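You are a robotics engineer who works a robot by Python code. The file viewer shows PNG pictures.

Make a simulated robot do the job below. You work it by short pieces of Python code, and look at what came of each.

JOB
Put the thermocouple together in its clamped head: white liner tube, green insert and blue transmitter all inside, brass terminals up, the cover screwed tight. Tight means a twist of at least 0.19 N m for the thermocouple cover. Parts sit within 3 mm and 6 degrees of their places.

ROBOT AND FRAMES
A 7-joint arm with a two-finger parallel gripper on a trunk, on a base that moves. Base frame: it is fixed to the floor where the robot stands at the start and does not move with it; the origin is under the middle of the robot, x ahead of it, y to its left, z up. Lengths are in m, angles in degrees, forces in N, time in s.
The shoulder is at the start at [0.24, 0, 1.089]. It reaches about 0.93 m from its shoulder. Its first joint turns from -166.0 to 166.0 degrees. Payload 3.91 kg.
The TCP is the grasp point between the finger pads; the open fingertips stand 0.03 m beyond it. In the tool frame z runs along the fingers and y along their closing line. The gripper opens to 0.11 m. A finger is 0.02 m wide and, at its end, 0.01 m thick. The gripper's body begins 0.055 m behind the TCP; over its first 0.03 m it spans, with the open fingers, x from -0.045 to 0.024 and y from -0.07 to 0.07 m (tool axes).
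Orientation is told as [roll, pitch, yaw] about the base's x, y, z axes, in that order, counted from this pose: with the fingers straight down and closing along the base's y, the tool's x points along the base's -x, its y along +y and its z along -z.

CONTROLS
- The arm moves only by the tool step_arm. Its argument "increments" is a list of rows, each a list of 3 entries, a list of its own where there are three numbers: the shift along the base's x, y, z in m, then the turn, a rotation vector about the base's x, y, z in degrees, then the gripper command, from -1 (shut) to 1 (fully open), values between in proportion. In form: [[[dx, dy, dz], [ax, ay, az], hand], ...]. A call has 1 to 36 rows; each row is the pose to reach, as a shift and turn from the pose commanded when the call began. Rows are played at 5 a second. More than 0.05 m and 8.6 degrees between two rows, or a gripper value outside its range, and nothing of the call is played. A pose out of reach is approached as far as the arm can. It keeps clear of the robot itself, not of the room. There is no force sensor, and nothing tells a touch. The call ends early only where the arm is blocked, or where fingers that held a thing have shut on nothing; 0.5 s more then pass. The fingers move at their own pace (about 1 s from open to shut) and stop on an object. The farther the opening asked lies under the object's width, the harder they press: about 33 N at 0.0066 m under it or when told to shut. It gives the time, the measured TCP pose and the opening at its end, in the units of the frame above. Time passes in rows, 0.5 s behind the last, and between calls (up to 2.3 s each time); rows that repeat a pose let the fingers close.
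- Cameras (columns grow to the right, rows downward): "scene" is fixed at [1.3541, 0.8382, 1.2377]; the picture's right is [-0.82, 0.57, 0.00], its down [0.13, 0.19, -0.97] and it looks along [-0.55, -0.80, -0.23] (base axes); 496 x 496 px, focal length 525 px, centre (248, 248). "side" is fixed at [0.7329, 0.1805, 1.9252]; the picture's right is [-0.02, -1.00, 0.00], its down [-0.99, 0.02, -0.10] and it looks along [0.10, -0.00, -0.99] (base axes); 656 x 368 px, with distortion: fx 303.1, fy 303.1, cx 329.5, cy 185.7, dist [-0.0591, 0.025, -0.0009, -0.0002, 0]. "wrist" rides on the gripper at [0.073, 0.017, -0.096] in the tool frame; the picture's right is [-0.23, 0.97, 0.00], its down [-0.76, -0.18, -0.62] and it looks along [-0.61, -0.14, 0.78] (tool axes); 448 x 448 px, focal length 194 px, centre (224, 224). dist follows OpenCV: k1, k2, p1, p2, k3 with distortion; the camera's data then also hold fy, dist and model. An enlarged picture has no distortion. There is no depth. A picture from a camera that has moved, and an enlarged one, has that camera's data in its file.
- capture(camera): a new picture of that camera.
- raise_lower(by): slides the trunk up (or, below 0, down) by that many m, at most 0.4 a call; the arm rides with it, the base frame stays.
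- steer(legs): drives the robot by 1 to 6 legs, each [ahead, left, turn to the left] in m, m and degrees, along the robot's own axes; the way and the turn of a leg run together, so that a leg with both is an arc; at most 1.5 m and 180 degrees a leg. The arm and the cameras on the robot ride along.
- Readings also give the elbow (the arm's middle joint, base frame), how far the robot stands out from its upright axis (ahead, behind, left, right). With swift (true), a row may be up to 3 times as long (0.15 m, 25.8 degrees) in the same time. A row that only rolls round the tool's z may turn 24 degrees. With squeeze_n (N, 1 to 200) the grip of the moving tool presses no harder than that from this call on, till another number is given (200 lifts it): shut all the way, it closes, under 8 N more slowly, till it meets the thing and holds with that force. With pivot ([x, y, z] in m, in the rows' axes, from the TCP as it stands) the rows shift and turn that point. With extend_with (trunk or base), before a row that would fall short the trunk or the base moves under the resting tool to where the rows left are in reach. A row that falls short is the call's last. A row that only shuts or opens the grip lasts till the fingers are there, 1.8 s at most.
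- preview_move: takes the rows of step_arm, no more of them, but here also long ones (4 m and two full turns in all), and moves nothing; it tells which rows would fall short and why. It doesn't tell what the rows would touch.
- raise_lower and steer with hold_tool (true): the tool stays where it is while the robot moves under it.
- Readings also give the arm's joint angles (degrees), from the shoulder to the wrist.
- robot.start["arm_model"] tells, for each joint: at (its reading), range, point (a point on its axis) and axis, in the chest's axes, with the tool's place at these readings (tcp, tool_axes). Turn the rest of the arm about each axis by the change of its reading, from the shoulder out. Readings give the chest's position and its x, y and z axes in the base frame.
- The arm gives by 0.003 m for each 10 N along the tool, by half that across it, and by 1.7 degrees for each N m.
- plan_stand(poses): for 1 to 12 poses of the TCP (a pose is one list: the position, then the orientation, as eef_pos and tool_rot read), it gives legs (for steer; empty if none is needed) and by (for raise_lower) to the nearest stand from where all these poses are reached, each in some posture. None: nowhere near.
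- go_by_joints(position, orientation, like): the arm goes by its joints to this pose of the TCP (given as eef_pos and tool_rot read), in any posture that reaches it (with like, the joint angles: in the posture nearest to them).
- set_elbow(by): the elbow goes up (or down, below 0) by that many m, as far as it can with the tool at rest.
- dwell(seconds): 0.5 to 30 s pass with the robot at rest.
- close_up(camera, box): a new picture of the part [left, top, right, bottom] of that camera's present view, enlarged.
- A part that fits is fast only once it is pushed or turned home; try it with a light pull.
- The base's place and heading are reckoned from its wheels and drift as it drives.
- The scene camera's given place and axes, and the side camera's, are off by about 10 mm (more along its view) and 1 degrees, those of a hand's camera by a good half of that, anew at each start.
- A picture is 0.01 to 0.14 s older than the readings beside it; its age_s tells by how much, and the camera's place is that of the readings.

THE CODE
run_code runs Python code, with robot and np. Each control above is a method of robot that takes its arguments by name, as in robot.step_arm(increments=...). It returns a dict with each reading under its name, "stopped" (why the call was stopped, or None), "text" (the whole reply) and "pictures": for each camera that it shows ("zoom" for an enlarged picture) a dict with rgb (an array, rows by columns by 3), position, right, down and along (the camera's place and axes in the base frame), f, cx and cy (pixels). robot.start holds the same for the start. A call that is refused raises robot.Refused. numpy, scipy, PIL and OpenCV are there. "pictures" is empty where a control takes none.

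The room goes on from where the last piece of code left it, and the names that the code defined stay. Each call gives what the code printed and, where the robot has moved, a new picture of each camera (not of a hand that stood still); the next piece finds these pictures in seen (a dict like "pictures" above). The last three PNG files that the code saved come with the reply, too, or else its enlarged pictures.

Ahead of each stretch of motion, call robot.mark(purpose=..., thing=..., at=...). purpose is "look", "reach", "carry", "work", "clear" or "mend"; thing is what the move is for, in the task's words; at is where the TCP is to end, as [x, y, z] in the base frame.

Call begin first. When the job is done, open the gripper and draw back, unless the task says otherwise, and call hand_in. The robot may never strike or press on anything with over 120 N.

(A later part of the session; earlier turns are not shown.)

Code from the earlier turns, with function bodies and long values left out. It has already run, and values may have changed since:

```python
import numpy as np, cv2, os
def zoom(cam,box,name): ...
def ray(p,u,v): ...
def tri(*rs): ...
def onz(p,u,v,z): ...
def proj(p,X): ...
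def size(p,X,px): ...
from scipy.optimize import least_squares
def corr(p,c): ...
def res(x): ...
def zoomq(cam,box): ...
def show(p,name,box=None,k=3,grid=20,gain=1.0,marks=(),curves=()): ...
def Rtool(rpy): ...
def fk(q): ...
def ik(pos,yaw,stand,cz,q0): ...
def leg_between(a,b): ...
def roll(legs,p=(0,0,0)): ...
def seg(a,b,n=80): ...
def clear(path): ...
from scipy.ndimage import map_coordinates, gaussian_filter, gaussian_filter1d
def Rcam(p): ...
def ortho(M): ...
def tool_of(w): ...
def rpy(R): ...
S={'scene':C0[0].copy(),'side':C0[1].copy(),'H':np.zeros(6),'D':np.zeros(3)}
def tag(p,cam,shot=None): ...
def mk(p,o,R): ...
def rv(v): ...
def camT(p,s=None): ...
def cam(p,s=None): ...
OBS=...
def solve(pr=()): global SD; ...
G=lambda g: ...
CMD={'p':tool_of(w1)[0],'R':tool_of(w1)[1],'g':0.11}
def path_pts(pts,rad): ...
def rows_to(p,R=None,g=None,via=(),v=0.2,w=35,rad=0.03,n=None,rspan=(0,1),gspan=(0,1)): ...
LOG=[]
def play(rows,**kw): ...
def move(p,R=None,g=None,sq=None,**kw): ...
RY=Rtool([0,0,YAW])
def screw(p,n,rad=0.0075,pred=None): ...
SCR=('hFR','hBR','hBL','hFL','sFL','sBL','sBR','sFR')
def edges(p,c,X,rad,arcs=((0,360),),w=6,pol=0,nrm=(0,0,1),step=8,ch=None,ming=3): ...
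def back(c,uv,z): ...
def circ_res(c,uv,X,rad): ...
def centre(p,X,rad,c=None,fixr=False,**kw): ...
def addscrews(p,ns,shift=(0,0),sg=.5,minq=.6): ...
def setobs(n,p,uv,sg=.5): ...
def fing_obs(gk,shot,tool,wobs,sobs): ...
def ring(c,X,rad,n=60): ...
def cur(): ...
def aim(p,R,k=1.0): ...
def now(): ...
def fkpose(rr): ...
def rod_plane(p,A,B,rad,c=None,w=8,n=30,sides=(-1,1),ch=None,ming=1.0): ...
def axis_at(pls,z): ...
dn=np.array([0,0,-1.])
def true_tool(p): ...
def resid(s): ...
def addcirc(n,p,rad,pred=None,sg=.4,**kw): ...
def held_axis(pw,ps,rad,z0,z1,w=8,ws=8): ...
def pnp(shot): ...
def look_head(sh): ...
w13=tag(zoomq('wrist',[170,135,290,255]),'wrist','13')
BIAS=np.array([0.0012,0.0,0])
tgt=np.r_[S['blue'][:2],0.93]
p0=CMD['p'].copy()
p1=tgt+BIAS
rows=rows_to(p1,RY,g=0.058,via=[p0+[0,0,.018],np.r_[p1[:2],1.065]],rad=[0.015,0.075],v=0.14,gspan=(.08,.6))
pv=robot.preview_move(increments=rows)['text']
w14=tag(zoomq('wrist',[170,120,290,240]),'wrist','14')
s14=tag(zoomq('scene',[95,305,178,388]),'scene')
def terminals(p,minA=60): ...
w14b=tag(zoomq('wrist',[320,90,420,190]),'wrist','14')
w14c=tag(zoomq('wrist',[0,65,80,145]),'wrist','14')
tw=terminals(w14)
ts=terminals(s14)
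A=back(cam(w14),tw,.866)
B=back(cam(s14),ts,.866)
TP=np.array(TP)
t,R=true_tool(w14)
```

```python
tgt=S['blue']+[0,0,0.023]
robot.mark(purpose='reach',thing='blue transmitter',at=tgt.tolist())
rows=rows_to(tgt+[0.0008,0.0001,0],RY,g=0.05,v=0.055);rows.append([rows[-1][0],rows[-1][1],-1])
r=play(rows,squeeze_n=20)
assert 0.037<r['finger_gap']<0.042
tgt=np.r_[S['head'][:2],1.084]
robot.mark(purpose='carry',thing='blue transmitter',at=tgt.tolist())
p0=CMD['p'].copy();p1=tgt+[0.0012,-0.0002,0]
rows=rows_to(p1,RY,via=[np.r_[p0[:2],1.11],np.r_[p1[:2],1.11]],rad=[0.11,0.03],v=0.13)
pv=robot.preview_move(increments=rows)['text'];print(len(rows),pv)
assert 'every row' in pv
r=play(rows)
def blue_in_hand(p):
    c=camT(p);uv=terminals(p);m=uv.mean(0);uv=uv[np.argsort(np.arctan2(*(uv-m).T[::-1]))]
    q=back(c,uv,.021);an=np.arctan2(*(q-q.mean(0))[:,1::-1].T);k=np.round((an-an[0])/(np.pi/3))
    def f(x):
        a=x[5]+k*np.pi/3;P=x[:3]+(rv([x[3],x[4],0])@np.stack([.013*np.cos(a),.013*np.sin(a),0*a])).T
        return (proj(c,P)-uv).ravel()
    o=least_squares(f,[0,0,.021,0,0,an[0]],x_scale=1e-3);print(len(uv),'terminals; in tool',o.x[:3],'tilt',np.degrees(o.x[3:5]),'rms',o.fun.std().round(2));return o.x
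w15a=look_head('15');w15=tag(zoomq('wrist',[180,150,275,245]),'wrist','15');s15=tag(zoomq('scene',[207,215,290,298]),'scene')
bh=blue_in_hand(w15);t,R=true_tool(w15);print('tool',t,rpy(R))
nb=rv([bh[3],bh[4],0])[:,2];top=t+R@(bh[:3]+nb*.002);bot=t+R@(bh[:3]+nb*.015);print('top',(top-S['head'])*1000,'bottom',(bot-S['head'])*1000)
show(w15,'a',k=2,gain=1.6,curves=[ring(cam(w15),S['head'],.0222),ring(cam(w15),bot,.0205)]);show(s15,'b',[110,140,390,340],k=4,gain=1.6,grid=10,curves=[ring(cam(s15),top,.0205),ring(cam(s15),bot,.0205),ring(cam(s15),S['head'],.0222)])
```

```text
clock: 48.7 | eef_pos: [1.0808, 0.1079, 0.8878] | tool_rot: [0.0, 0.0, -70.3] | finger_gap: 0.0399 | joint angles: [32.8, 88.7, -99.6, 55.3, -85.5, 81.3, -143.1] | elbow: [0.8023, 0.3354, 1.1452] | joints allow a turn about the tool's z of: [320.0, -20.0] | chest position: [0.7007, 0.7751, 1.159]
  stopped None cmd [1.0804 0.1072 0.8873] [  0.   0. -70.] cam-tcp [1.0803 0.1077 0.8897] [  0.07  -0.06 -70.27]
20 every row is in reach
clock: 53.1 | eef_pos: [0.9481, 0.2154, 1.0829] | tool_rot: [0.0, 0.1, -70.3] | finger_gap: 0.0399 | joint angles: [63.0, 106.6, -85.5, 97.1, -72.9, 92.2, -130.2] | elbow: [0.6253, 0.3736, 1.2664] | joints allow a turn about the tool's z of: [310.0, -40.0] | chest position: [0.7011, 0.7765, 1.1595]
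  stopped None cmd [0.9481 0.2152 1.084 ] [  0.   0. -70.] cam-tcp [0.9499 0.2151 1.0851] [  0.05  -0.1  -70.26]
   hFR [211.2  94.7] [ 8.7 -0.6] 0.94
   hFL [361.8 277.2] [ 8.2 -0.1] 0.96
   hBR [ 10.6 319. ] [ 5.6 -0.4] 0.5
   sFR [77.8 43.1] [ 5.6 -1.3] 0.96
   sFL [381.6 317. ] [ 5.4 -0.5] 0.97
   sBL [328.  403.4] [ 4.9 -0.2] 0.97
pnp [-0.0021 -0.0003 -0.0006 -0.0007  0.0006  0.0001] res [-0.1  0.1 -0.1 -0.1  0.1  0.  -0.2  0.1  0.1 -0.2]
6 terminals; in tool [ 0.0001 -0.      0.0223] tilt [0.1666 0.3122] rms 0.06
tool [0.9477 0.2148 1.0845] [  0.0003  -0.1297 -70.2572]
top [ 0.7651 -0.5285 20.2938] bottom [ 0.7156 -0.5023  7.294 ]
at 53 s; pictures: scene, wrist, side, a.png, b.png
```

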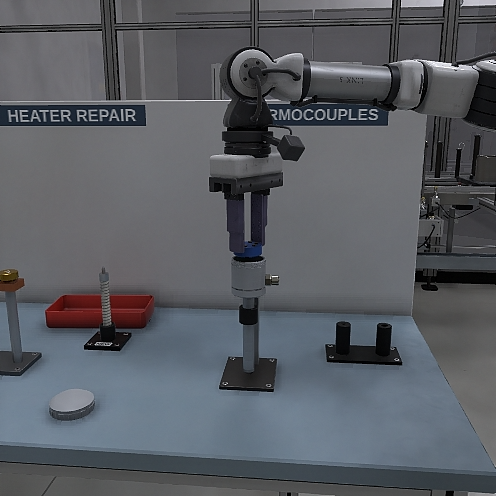

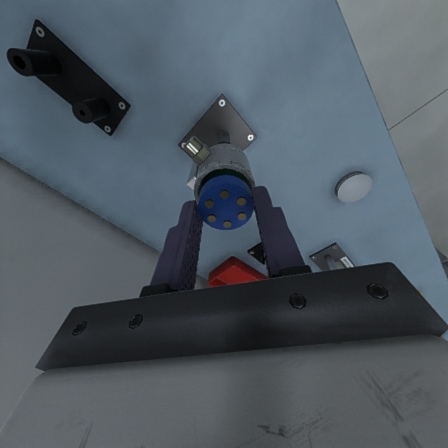

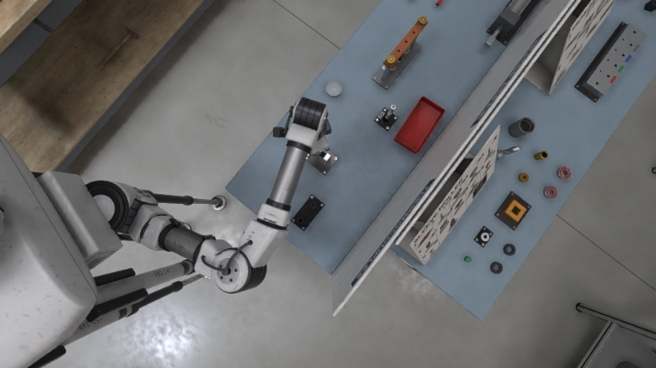

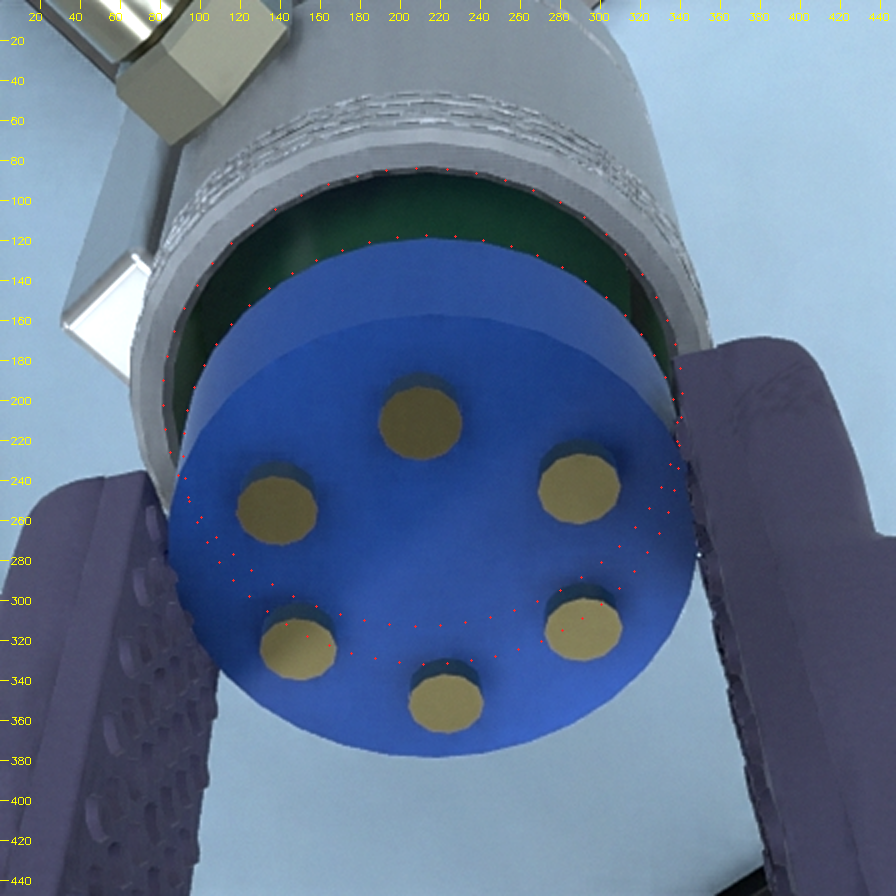

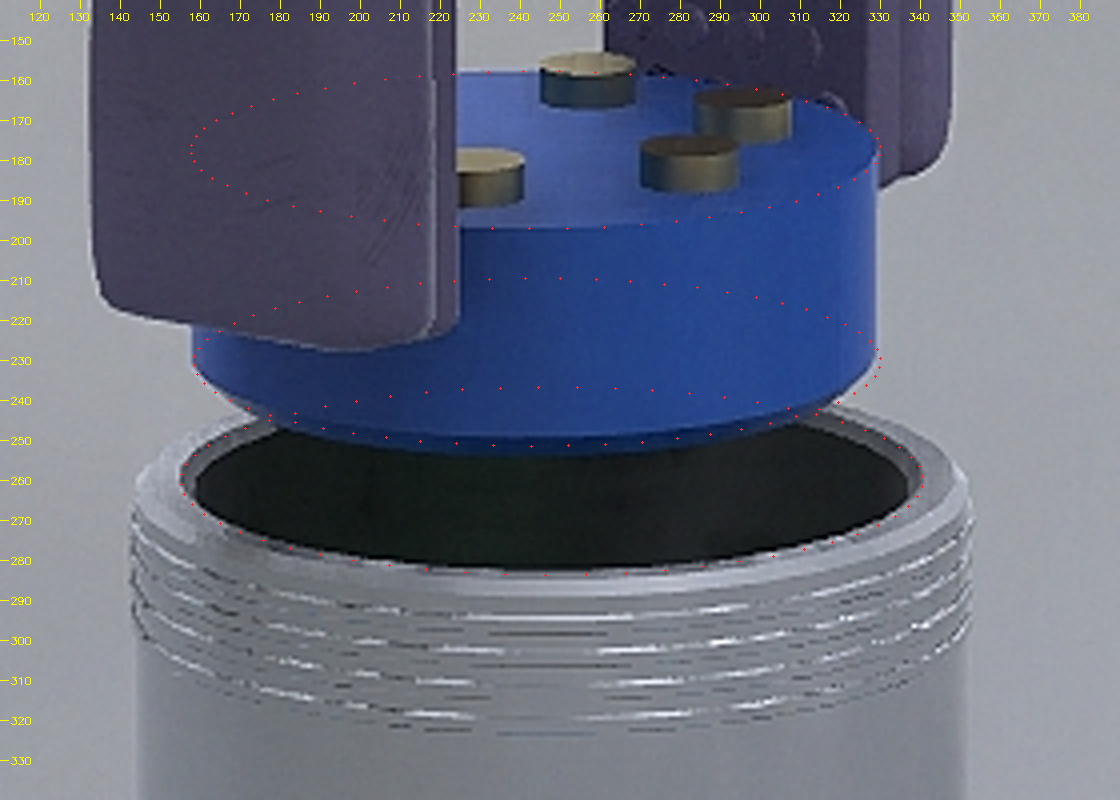

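```python
robot.mark(purpose='carry',thing='blue transmitter',at=[0.947,0.2154,1.071])
p0=CMD['p'].copy();dx=np.array([-0.0006,0.0005])
r=move(np.r_[p0[:2]+dx,1.0706],via=[p0+np.r_[dx,-0.003]],rad=0.002,n=5)
w16a=look_head('16');w16=tag(zoomq('wrist',[180,150,275,245]),'wrist','16');s16=tag(zoomq('scene',[207,215,290,298]),'scene')
bh=blue_in_hand(w16);t,R=true_tool(w16);print('tool',t,rpy(R))
nb=rv([bh[3],bh[4],0])[:,2];top=t+R@(bh[:3]+nb*.002);bot=t+R@(bh[:3]+nb*.015);print('top',(top-S['head'])*1000,'bottom',(bot-S['head'])*1000)
show(s16,'b',[110,140,390,340],k=3,gain=1.6,grid=10,curves=[ring(cam(s16),top,.0205)])
```

```text
clock: 54.4 | eef_pos: [0.9471, 0.217, 1.0713] | tool_rot: [0.0, 0.0, -70.3] | finger_gap: 0.0399 | joint angles: [63.2, 105.7, -86.4, 98.0, -74.0, 91.2, -129.9] | elbow: [0.6195, 0.377, 1.2611] | joints allow a turn about the tool's z of: [310.0, -40.0] | chest position: [0.7011, 0.7765, 1.1595]
  stopped None cmd [0.9475 0.2157 1.0706] [  0.   0. -70.] cam-tcp [0.9465 0.2153 1.0719] [  0.05  -0.15 -70.27]
   hFR [214.8 103.3] [ 0.1 -0.9] 0.94
   hFL [370.2 291.2] [ 0.4 -0.3] 0.96
   hBR [  7.4 333.5] [-1.7 -1.2] 0.64
   sFR [68.1 41.9] [-1.2 -1.4] 0.96
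   sFL [378.1 318. ] [-0.7 -1. ] 0.97
   sBL [325.4 404.5] [-0.6 -0.6] 0.97
pnp [ 0.0001 -0.0002 -0.0004 -0.      0.0005  0.0003] res [ 0.   0.  -0.2 -0.2 -0.1 -0.2  0.3  0.5  0.  -0. ]
6 terminals; in tool [ 0.0001 -0.      0.0223] tilt [0.1687 0.3051] rms 0.06
tool [0.9466 0.2151 1.0715] [  0.0253  -0.1418 -70.2511]
top [-0.3499 -0.2269  7.2852] bottom [-0.393  -0.203  -5.7147]
at 54 s; pictures: scene, wrist, side, b.png
```

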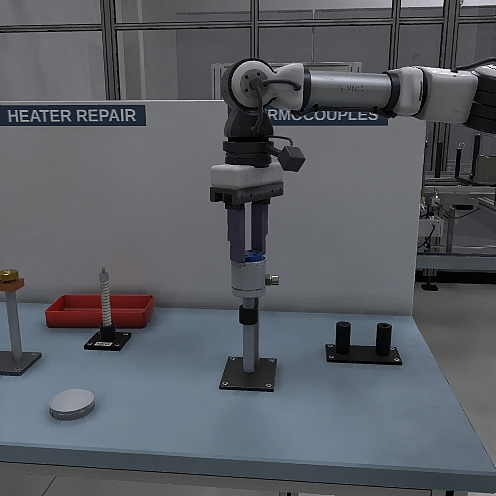

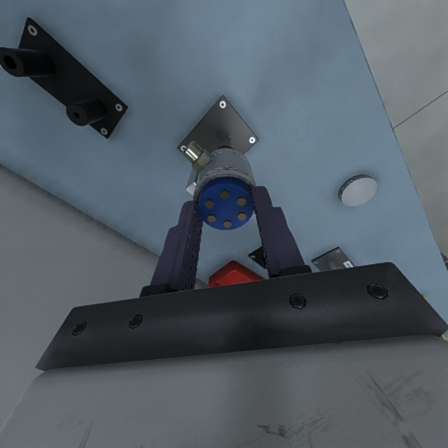

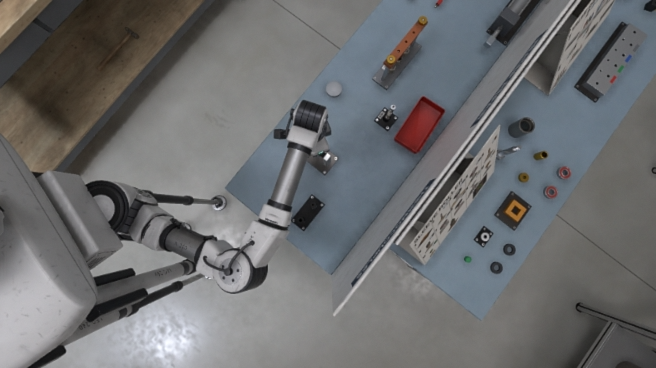

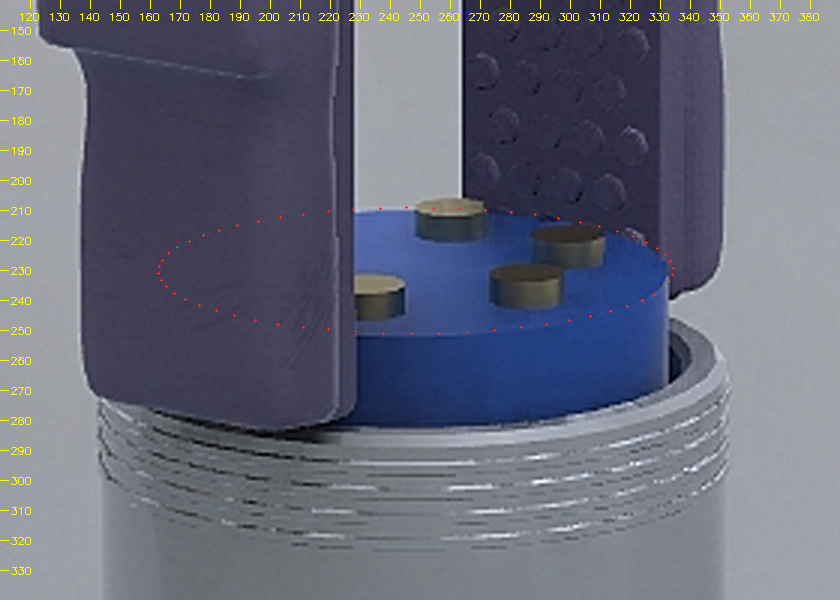

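```python
HEADCMD=CMD['p'].copy()
robot.mark(purpose='clear',thing='blue transmitter',at=[0.947,0.2154,1.0715])
r=play([[[0,0,0],[0,0,0],G(0.05)]])
w17a=look_head('17');w17=tag(zoomq('wrist',[180,150,275,245]),'wrist','17');s17=tag(zoomq('scene',[207,215,290,298]),'scene')
bh=blue_in_hand(w17);t,R=true_tool(w17);print('tool',t,rpy(R))
nb=rv([bh[3],bh[4],0])[:,2];top=t+R@(bh[:3]+nb*.002);print('top',(top-S['head'])*1000,'normal',R@nb)
show(w17,'a',k=2,gain=1.6);show(s17,'b',[110,140,390,340],k=3,gain=1.6,grid=10)
sc=tag(zoomq('scene',[32,362,115,445]),'scene');show(sc,'c',[80,130,400,370],k=3,gain=1.7,grid=10,curves=[ring(cam(sc),S['cover'],.029),ring(cam(sc),S['cover']+dn*.014,.029)])
```

```text
clock: 55.2 | eef_pos: [0.947, 0.217, 1.0712] | tool_rot: [0.1, 0.0, -70.3] | finger_gap: 0.05 | joint angles: [63.2, 105.7, -86.4, 98.0, -74.0, 91.2, -129.9] | elbow: [0.6195, 0.377, 1.2611] | joints allow a turn about the tool's z of: [310.0, -40.0] | chest position: [0.7011, 0.7765, 1.1595]
  stopped None cmd [0.9475 0.2157 1.0706] [  0.   0. -70.] cam-tcp [0.9465 0.2154 1.0718] [  0.06  -0.14 -70.28]
   hFR [215.1 103.6] [ 0.5 -0.8] 0.94
   hFL [370.5 291.5] [ 0.8 -0.3] 0.96
   hBR [  7.6 333.8] [-1.4 -1.2] 0.66
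   sFR [68.2 41.4] [-1.  -1.8] 0.96
   sFL [378.5 317.8] [-0.4 -0.9] 0.97
   sBL [325.6 404.1] [-0.5 -0.8] 0.97
pnp [ 0.     -0.0002 -0.0004 -0.0002  0.0004  0.0006] res [ 0.1 -0.  -0.3 -0.1 -0.  -0.1  0.2  0.1  0.   0.2]
6 terminals; in tool [ 0.0001 -0.0001  0.0329] tilt [0.1242 0.1776] rms 0.03
tool [0.9465 0.2151 1.0713] [  0.0318  -0.1469 -70.2385]
top [-0.4817 -0.2301 -3.4731] normal [-0.0017 -0.     -1.    ]
at 55 s; pictures: scene, wrist, side, a.png, b.png, c.png
```

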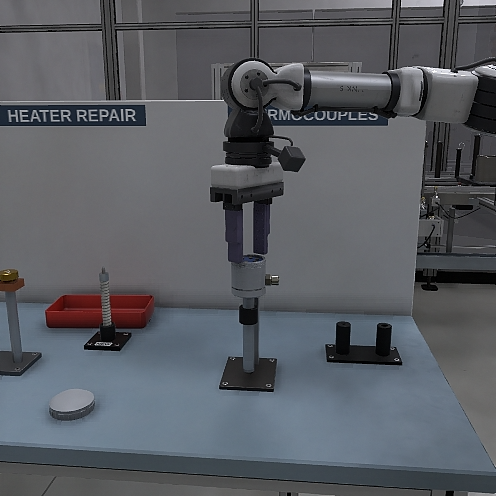

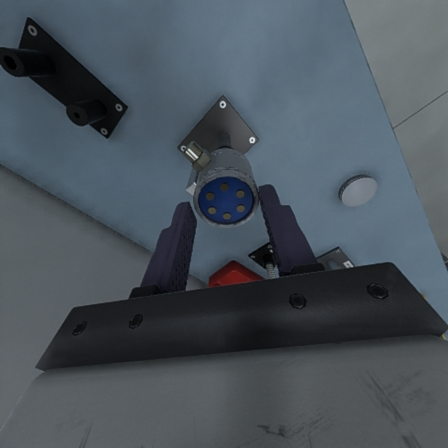

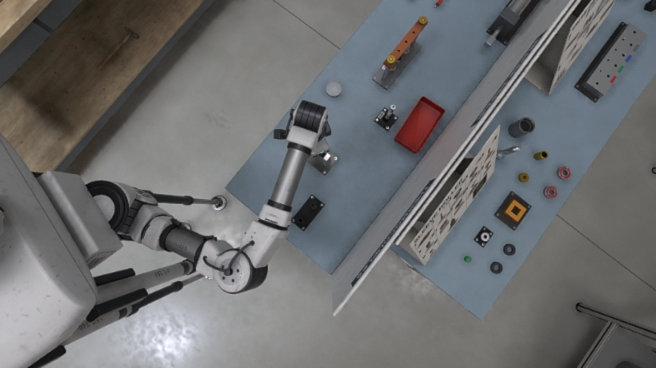

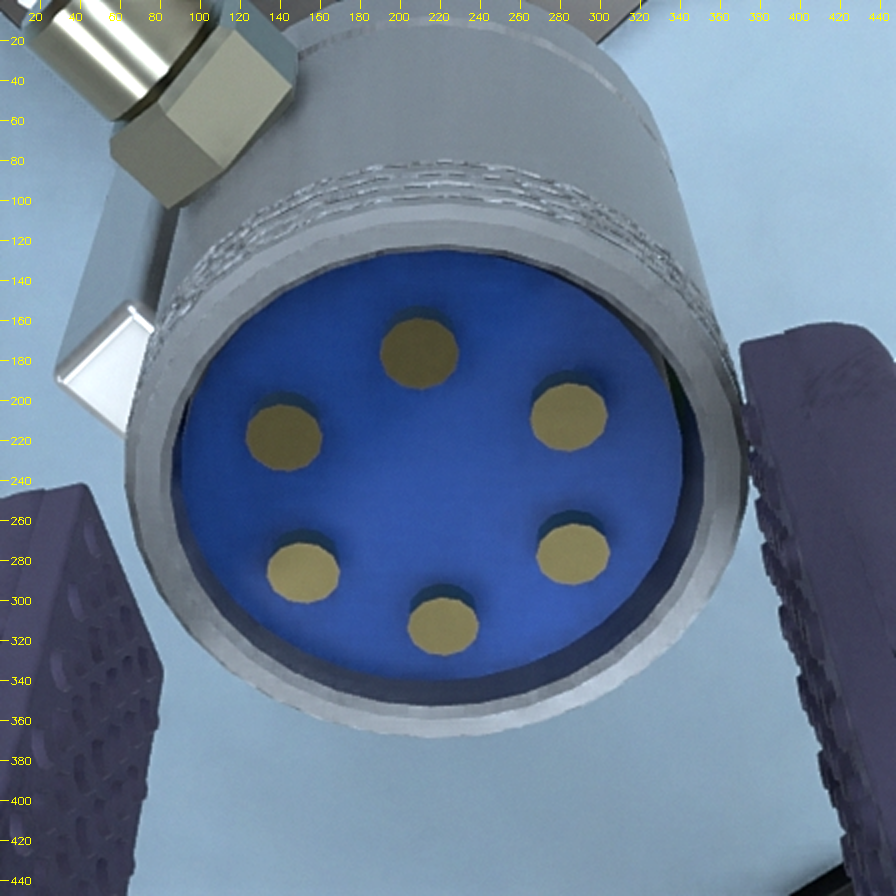

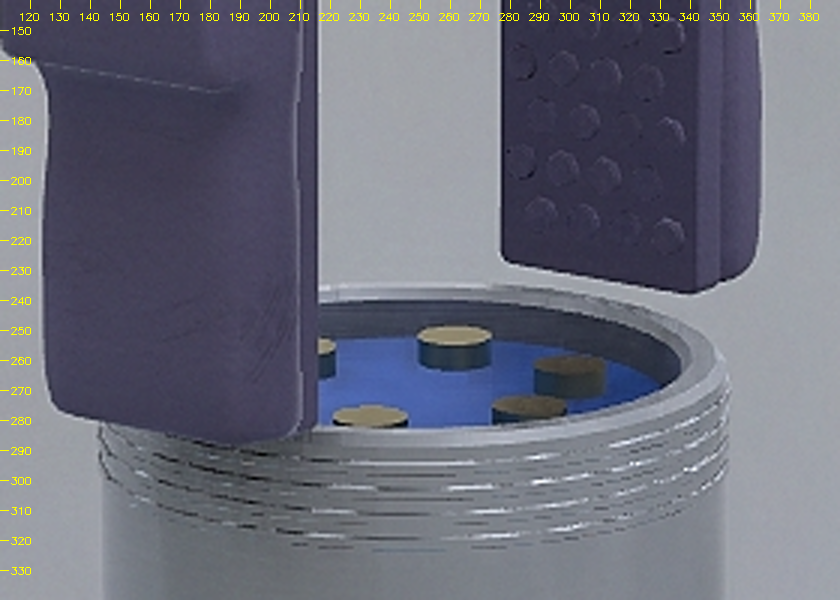

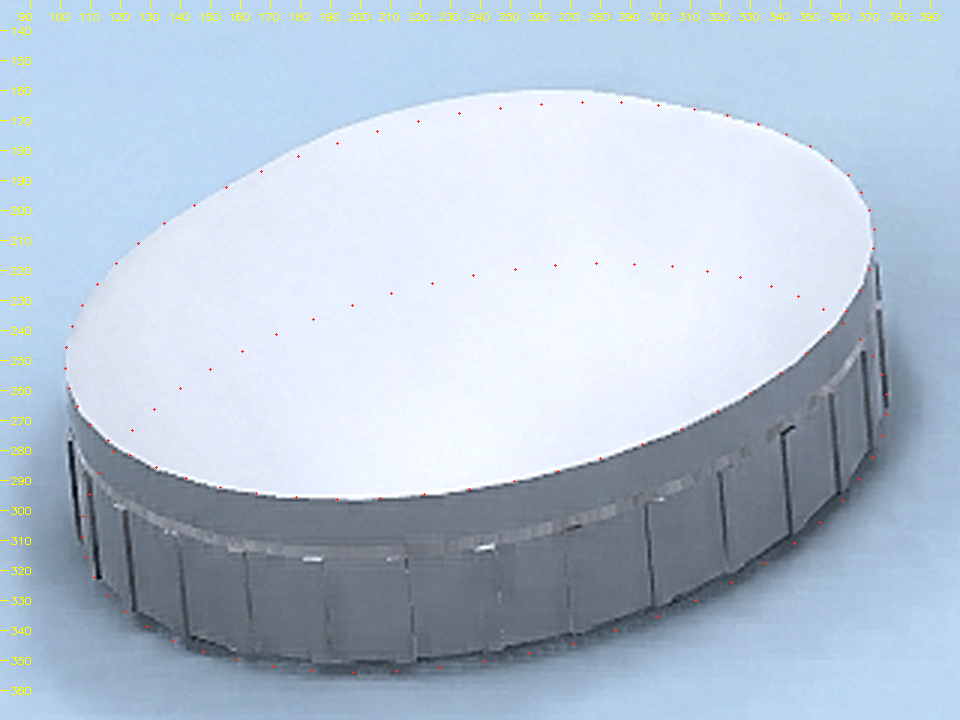

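```python
tgt=S['cover']+[0,0,0.0182]
robot.mark(purpose='reach',thing='thermocouple cover',at=tgt.tolist())
p0=CMD['p'].copy();p1=tgt+[0.0006,0.0001,0]
RC=Rtool([0,0,-52])
rows=rows_to(p1,RC,g=0.076,via=[p0+[0,0,.018],np.r_[p1[:2],1.05]],rad=[0.015,0.10],v=0.13,gspan=(.08,.6),rspan=(.05,.8))
pv=robot.preview_move(increments=rows)['text'];print(len(rows),pv)
assert 'every row' in pv
r=play(rows)
w18=tag(zoomq('wrist',[165,145,295,275]),'wrist','18');s18=tag(zoomq('scene',[32,355,115,438]),'scene')
o=centre(w18,S['cover'],.029,w=8,arcs=[(190,350)],fixr=True);t,R=tool_of(w18);print('cover in tool',R.T@(o['X']-t),o['rms'])
show(w18,'a',k=2,gain=1.4,curves=[ring(cam(w18),S['cover'],.029)]);show(s18,'b',k=2,gain=1.6,marks=[proj(cam(s18),t+R@[x,y,.03]) for x in(-.0097,.0097) for y in(-.0388,.0388)])
```

```text
21 every row is in reach
clock: 59.7 | eef_pos: [1.1924, 0.1524, 0.8815] | tool_rot: [0.1, -0.2, -52.1] | finger_gap: 0.0758 | joint angles: [16.5, 87.2, -99.0, 42.3, -85.2, 81.7, -157.8] | elbow: [0.9044, 0.3615, 1.1359] | joints allow a turn about the tool's z of: [330.0, -10.0] | chest position: [0.7012, 0.7765, 1.1595]
  stopped None cmd [1.1929 0.151  0.8824] [  0.   0. -52.] cam-tcp [1.1925 0.1517 0.8829] [  0.01  -0.1  -52.1 ]
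cover in tool [-0.0006 -0.0009  0.0187] 0.34921530953417806
at 60 s; pictures: scene, wrist, side, a.png, b.png
```

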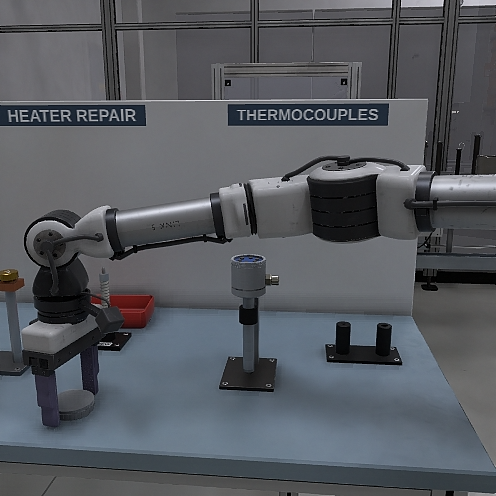

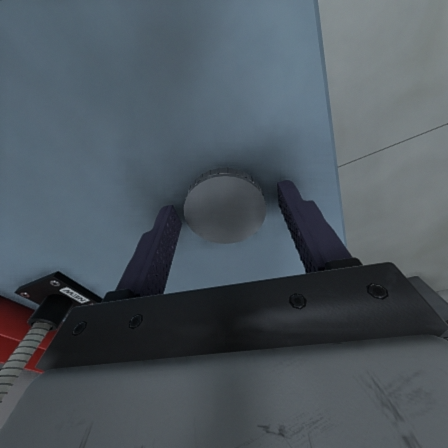

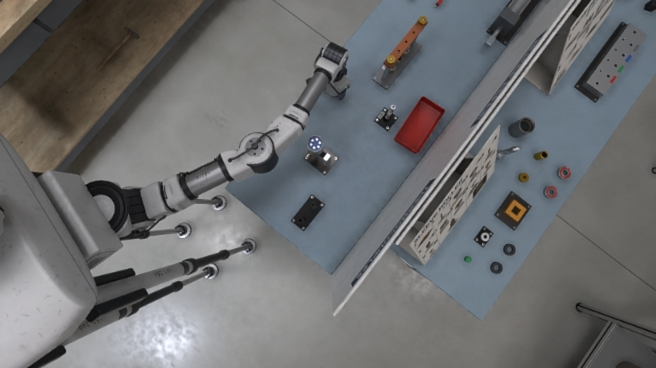

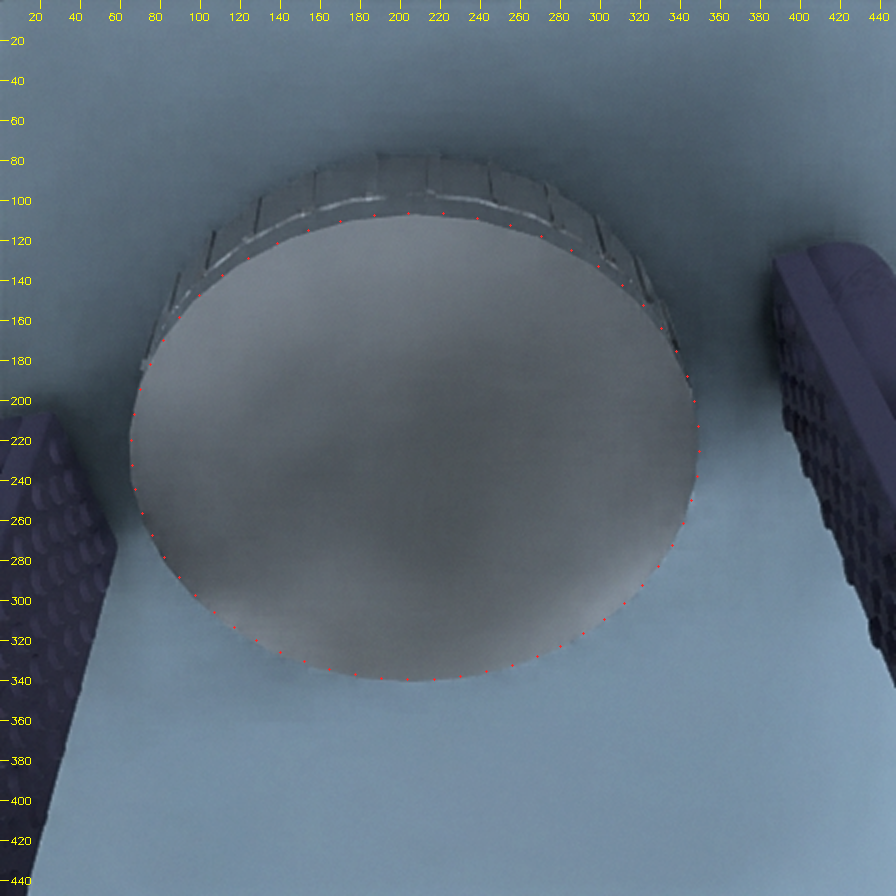

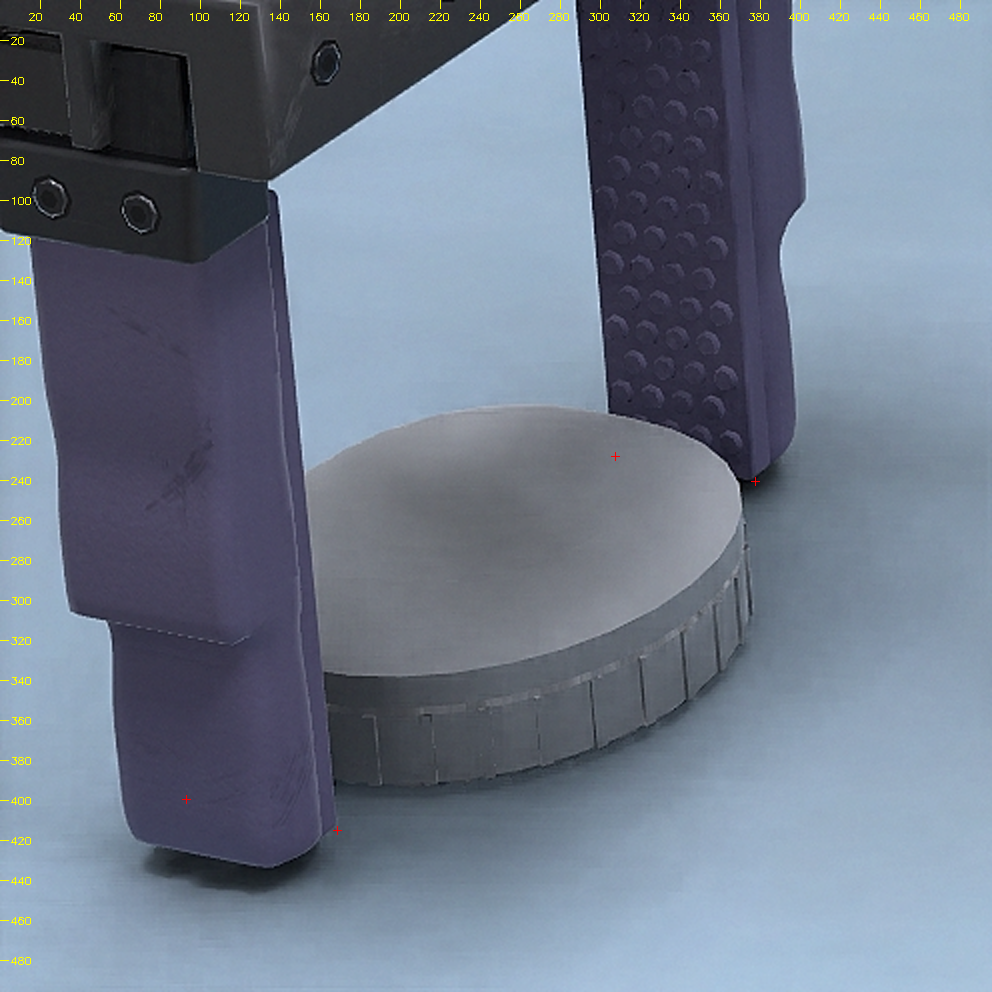

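```python
r=play([[[0,0,0],[0,0,0],-1]],squeeze_n=20)
assert 0.054<r['finger_gap']<0.061
tgt=np.r_[S['head'][:2],1.079]
robot.mark(purpose='carry',thing='thermocouple cover',at=tgt.tolist())
RC=Rtool([0,0,-37])
p0=CMD['p'].copy();p1=tgt+[0.0006,0.0004,-0.0005]-RC@[-0.0006,0,0]
rows=rows_to(p1,RC,via=[np.r_[p0[:2],1.11],np.r_[p1[:2],1.11]],rad=[0.17,0.03],v=0.14,rspan=(.3,.95))
pv=robot.preview_move(increments=rows)['text'];print(len(rows),pv)
P=np.array([x[0] for x in rows])+p0;print(np.c_[np.linalg.norm(P[:,:2]-S['head'][:2],axis=1),P[:,2]-.0327-S['head'][2]].round(3)[8:].T)
assert 'every row' in pv
r=play(rows)
```

```text
clock: 60.8 | eef_pos: [1.1922, 0.1523, 0.8815] | tool_rot: [0.1, -0.2, -52.1] | finger_gap: 0.0574 | joint angles: [16.5, 87.2, -99.0, 42.3, -85.2, 81.7, -157.8] | elbow: [0.9044, 0.3615, 1.1359] | joints allow a turn about the tool's z of: [330.0, -10.0] | chest position: [0.7011, 0.7765, 1.1595]
  stopped None cmd [1.1929 0.151  0.8824] [  0.   0. -52.] cam-tcp [1.1923 0.1517 0.8828] [ -0.    -0.11 -52.12]
22 every row is in reach
[[ 0.233  0.219  0.199  0.175  0.148  0.121  0.094  0.067  0.041  0.019  0.005  0.001  0.001  0.001]
 [-0.023 -0.001  0.018  0.03   0.036  0.037  0.037  0.037  0.037  0.036  0.027  0.015  0.008  0.006]]
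clock: 65.7 | eef_pos: [0.9476, 0.2167, 1.0782] | tool_rot: [0.2, 0.2, -37.3] | finger_gap: 0.0573 | joint angles: [62.8, 104.2, -84.1, 97.3, -74.8, 94.0, -162.5] | elbow: [0.6235, 0.3706, 1.251] | joints allow a turn about the tool's z of: [340.0, -10.0] | chest position: [0.7012, 0.7765, 1.1593]
  stopped None cmd [0.9471 0.2161 1.0785] [  0.   0. -37.] cam-tcp [0.9478 0.216  1.0786] [  0.3    0.19 -37.32]
at 66 s; pictures: scene, wrist, side
```

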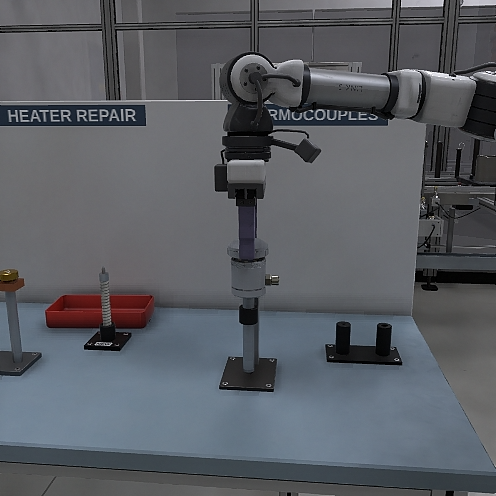

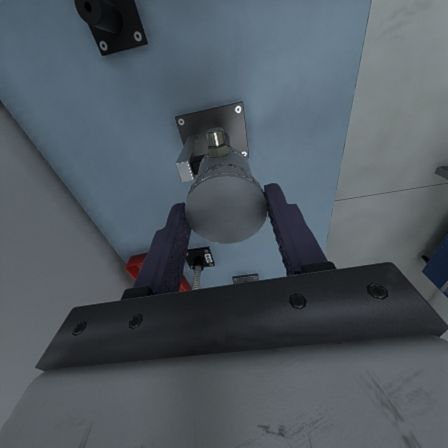

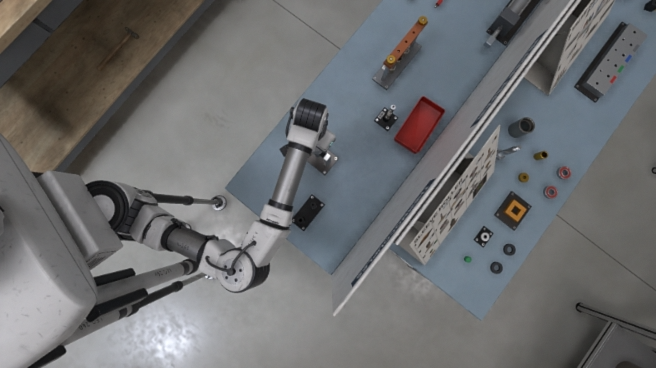

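```python
def locate(sh,ns=SCR):
    base=cam(tag(dict(LOG[-1]['w']),'wrist'))
    for n in ns:
        if (S[n]-base['position'])@base['along']<.05: continue
        u,v=proj(base,S[n])
        if not(8<u<440 and 8<v<270): continue
        l=np.clip(u-38,0,372);t=np.clip(v-38,0,372);p=tag(zoomq('wrist',[l,t,l+76,t+76]),'wrist',sh);addscrews(p,[n],minq=.87)
    pnp(sh)
def cover_in_hand(p,x0=(-.0006,0,.0187)):
    c=camT(p);uv=edges(p,c,np.array(x0),.029,w=4,step=4,arcs=[(205,335),(25,150)],ming=1.5)
    def f(x):
        n=rv([x[3],x[4],0])[:,2];d=np.array([ray(c,*u)[1] for u in uv]);q=c['position']+d*(((x[:3]-c['position'])@n)/(d@n))[:,None]
        return (np.linalg.norm(q-x[:3],axis=1)-.02898)/.0001
    o=least_squares(f,[*x0,0,0],loss='cauchy',f_scale=.7,x_scale=1e-3);print(len(uv),'cover in tool',o.x[:3],'tilt',np.degrees(o.x[3:]),'med',np.median(np.abs(o.fun)).round(2));return o.x
w19=tag(zoomq('wrist',[165,130,295,260]),'wrist','19');locate('19');s19=tag(zoomq('scene',[207,215,290,298]),'scene')
ch_=cover_in_hand(w19);t,R=true_tool(w19);top=t+R@ch_[:3];print('tool',t,rpy(R),'top-head',(top-S['head'])*1000,'normal',R@rv([*ch_[3:],0])[:,2])
show(w19,'a',k=2,gain=1.4,curves=[ring(cam(w19),top,.029),ring(cam(w19),S['head']+dn*.04,.025)])
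show(s19,'b',[100,140,400,340],k=4,gain=1.5,grid=10,curves=[ring(cam(s19),top,.029),ring(cam(s19),top+dn*.014,.029)])
```

```text
hFR [227.5 223.2] [ 3.8 -0.8] 0.95
   hBR [227.4 223. ] [ 3.2 -1. ] 0.95
   hBL [239.9 229.6] [16.   5.5] 0.4
   hFL [227.9 222.7] [ 3.8 -1.2] 0.69
   sFL [228.2 214.1] [ 4.1 -2.1] 0.96
   sBL [228.4 222.4] [ 4.3 -1.6] 0.95
pnp [-0.0002 -0.0005 -0.0002 -0.0012  0.0013  0.0004] res [-0.1 -0.2  0.2 -0.1  0.3  0.6 -0.4 -0.4]
55 cover in tool [-0.0005 -0.      0.0181] tilt [0.0041 0.5262] med 0.54
tool [0.9475 0.2156 1.0784] [  0.2007   0.2104 -37.2983] top-head [ 0.986  -0.0441 20.3754] normal [-0.0081  0.0105 -0.9999]
at 66 s; pictures: a.png, b.png
```

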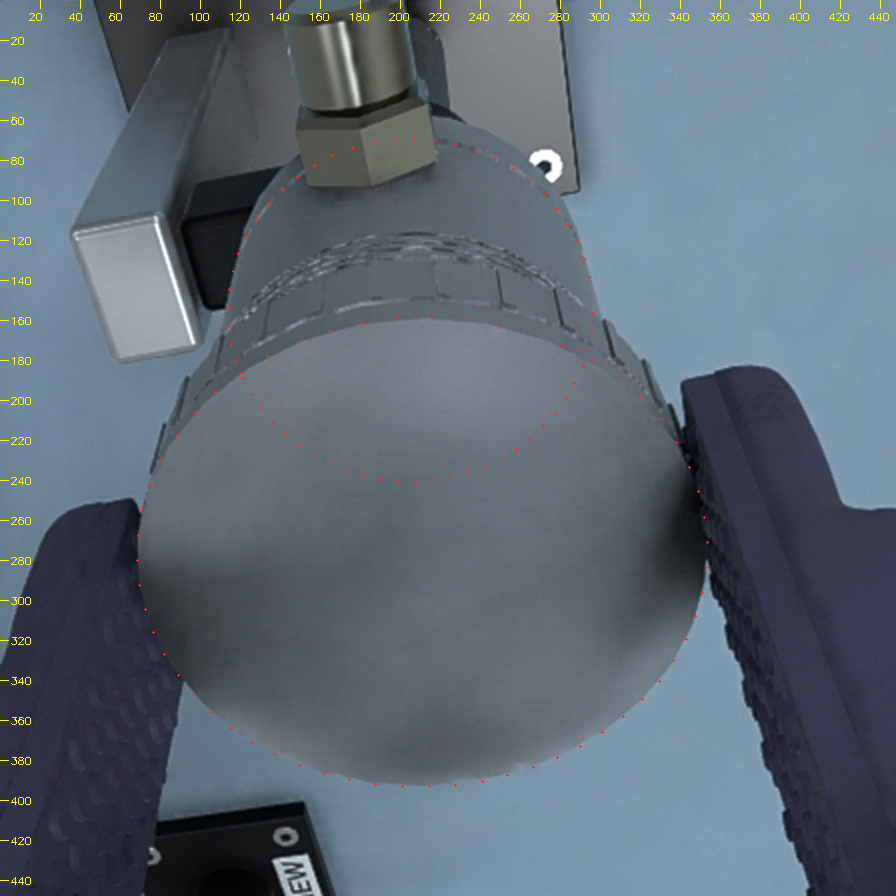

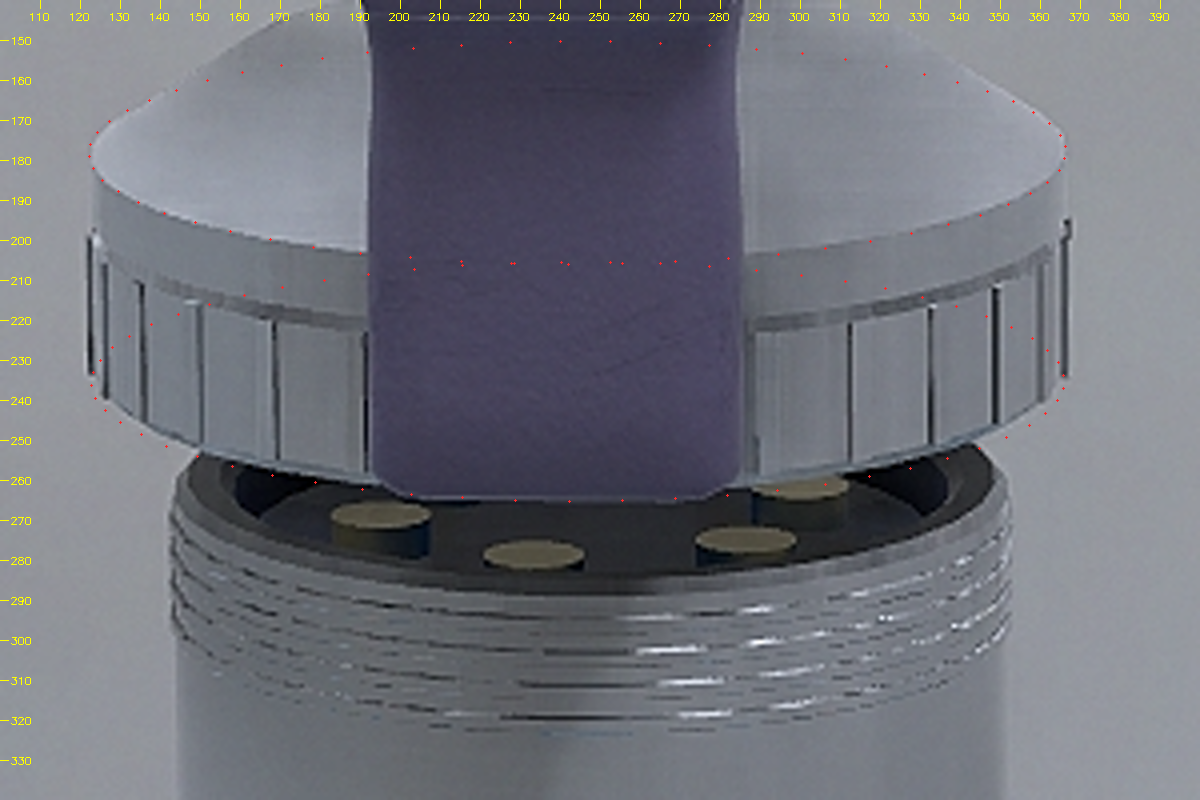

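```python
robot.mark(purpose='carry',thing='thermocouple cover',at=[0.9466,0.2156,1.064])
p0=CMD['p'].copy();dx=np.array([-0.0006,0.0001])
r=move(p0+np.r_[dx,-0.0145],via=[p0+np.r_[dx,-0.003]],rad=0.002,n=6)
def cover_state(sh,pic=True):
    w=tag(zoomq('wrist',[165,130,295,260]),'wrist',sh);locate(sh);s=tag(zoomq('scene',[207,215,290,298]),'scene')
    c=cover_in_hand(w,ch_[:3]);t,R=true_tool(w);top=t+R@c[:3]
    print('tool',t,rpy(R),'tool-cmd mm',(t-CMD['p'])*1000,'top-head',(top-S['head'])*1000)
    show(w,'a',k=2,gain=1.4);show(s,'b',[100,170,400,370],k=4,gain=1.5,grid=10,curves=[ring(cam(s),top,.029)]);return w,s
w20,s20=cover_state('20')
```

```text
clock: 67.1 | eef_pos: [0.9471, 0.2173, 1.0674] | tool_rot: [0.1, 0.1, -37.3] | finger_gap: 0.0573 | joint angles: [63.1, 103.3, -84.9, 98.0, -75.8, 93.1, -162.4] | elbow: [0.6198, 0.37, 1.2476] | joints allow a turn about the tool's z of: [340.0, -10.0] | chest position: [0.7005, 0.7753, 1.1584]
  stopped None cmd [0.9465 0.2162 1.064 ] [  0.   0. -37.] cam-tcp [0.9455 0.2157 1.0687] [  0.17  -0.01 -37.34]
   hFR [221.1 223.7] [-3.1 -0.3] 0.95
   hBR [220.7 223.2] [-3.2 -1. ] 0.95
   hBL [232.4 239.9] [ 8.4 16.1] 0.39
   hFL [221.3 223.7] [-2.7 -0.3] 0.89
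   sFL [220.6 209.4] [-3.2 -2.2] 0.96
   sBL [220.4 221.3] [-3.8 -2.5] 0.95
pnp [ 0.0006  0.0002 -0.      0.0006 -0.0004  0.0017] res [ 0.5 -0.2  0.2 -0.  -0.4  0.  -0.3  0.1  0.1  0. ]
56 cover in tool [-0.0009 -0.      0.0183] tilt [0.0321 0.2693] med 0.5
tool [0.9461 0.216  1.0687] [  0.2092  -0.0107 -37.2485] tool-cmd mm [-0.3857 -0.2846  4.6505] top-head [-0.1334  0.0795 10.3942]
at 67 s; pictures: scene, wrist, side, a.png, b.png
```

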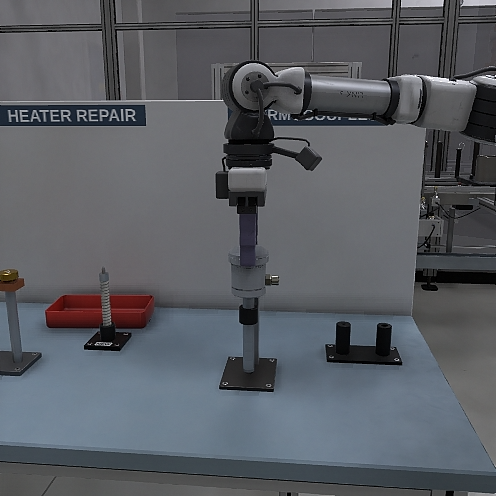

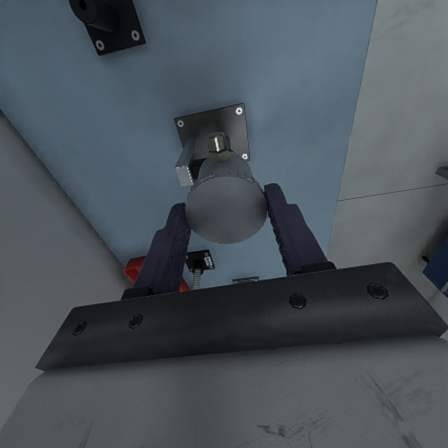

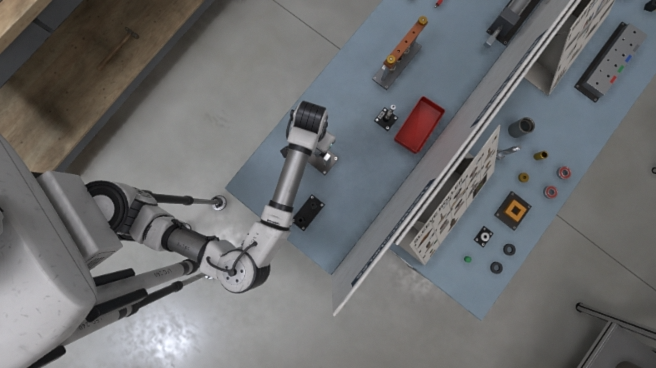

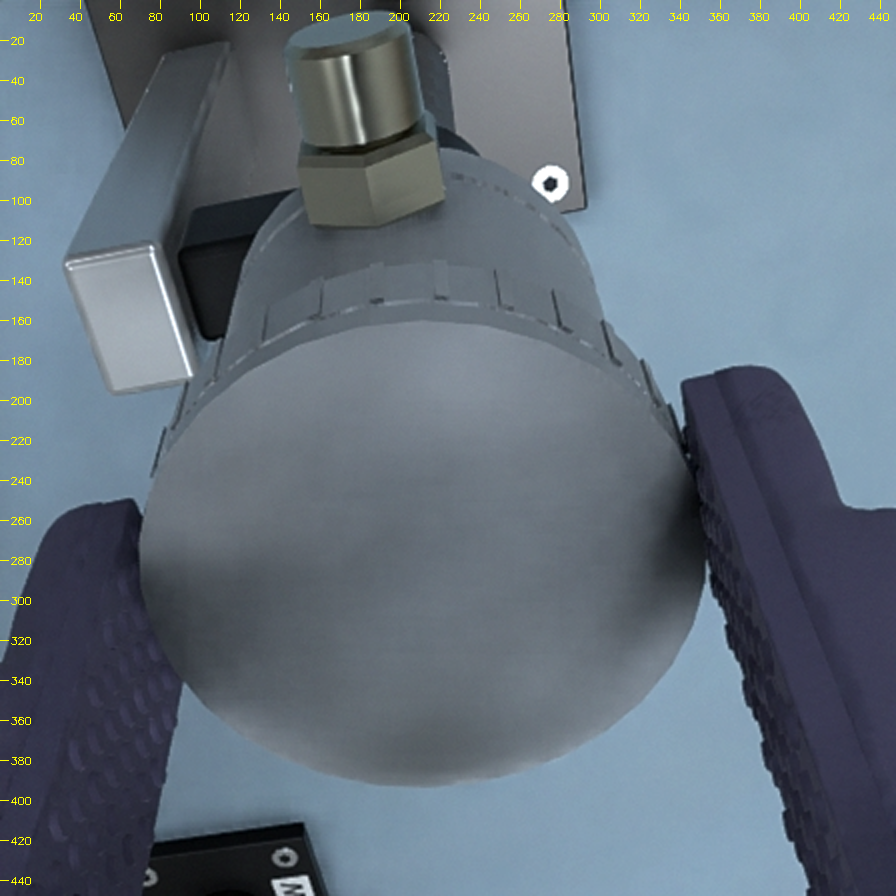

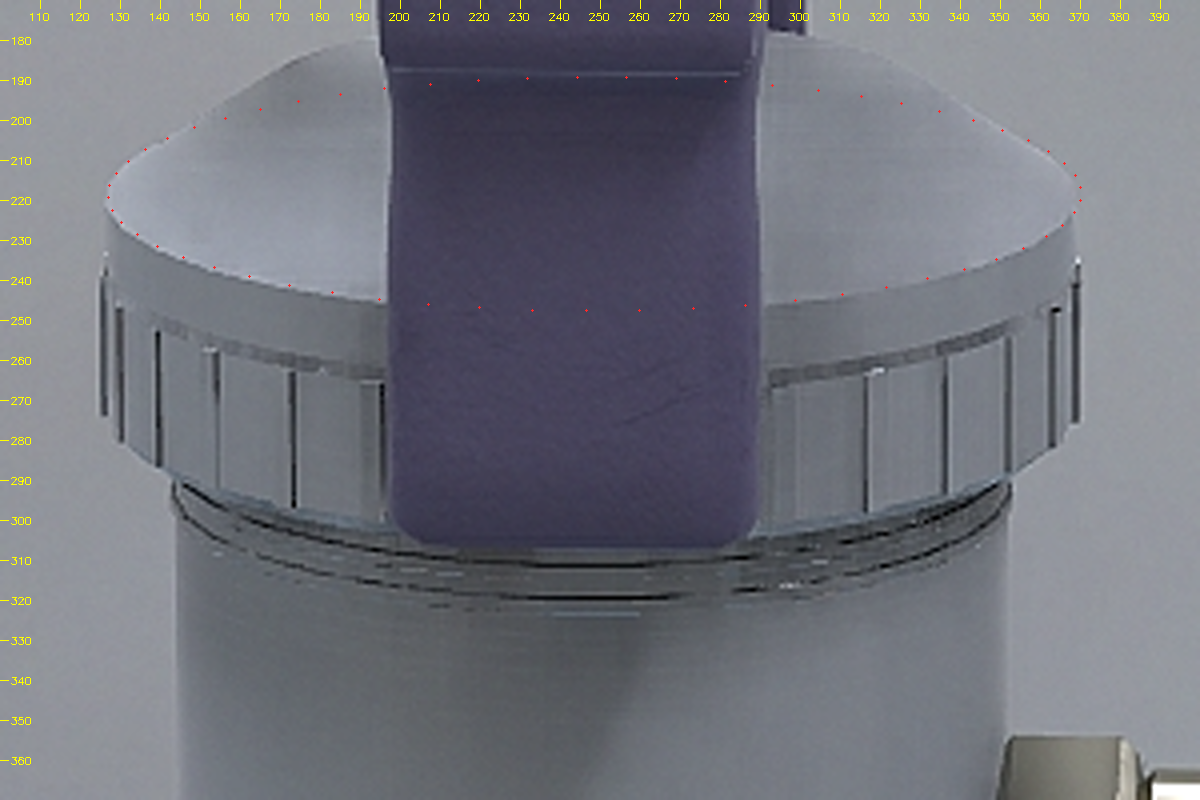

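```python
def turn(deg,dz,step=12,off=-0.0008):
    def mkrows(step):
        n=int(np.ceil(deg/step))+1;wv=np.ones(n);wv[0]=wv[-1]=.5;f=np.cumsum(wv)/wv.sum()
        c=CMD['R']@[off,0,0]
        return [[(c-rv([0,0,-np.radians(deg*x)])@c+[0,0,dz*x]).tolist(),[0,0,float(-deg*x)],-1] for x in f]
    try: return play(mkrows(step))
    except robot.Refused as e:
        print('refused',e);return play(mkrows(8.5))
robot.mark(purpose='work',thing='thermocouple cover',at=[0.9475,0.215,1.066])
r=turn(180,0.0)
w21,s21=cover_state('21')
```

```text
clock: 70.7 | eef_pos: [0.9483, 0.2171, 1.0666] | tool_rot: [0.2, 0.2, 143.0] | finger_gap: 0.0573 | joint angles: [63.3, 109.9, -90.6, 98.4, -70.6, 86.3, 15.8] | elbow: [0.6258, 0.3806, 1.2836] | joints allow a turn about the tool's z of: [160.0, -190.0] | chest position: [0.7007, 0.775, 1.1587]
  stopped None cmd [0.9477 0.2153 1.064 ] [  0.   0. 143.] cam-tcp [0.9466 0.2162 1.0676] [  0.18   0.36 142.91]
   hFR [215.2 217.6] [-8.8 -6.4] 0.2
   hBR [217.3 233.1] [-7.  9.] 0.44
   hBL [223.3 231.9] [-0.8  7.9] 0.94
   hFL [223.7 230. ] [-0.3  6.1] 0.94
   sFL [221.5 231.9] [-2.3  8. ] 0.25
   sBL [220.2 229.4] [-3.7  5.4] 0.94
   sBR [223.7 231.7] [-0.5  7.4] 0.19
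   sFR [217.7 227.2] [-6.2  3.5] 0.37
pnp [ 0.0008 -0.001  -0.0001 -0.0009  0.0004  0.0038] res [-0.6  0.1  0.2 -0.2  0.4  0.1]
55 cover in tool [-0.0008 -0.0001  0.0181] tilt [0.2483 0.2287] med 0.58
tool [0.9474 0.2152 1.0675] [  0.2311   0.3691 143.1287] tool-cmd mm [-0.3238 -0.1052  3.4987] top-head [-0.0559  0.1968  9.5064]
at 71 s; pictures: scene, wrist, side, a.png, b.png
```

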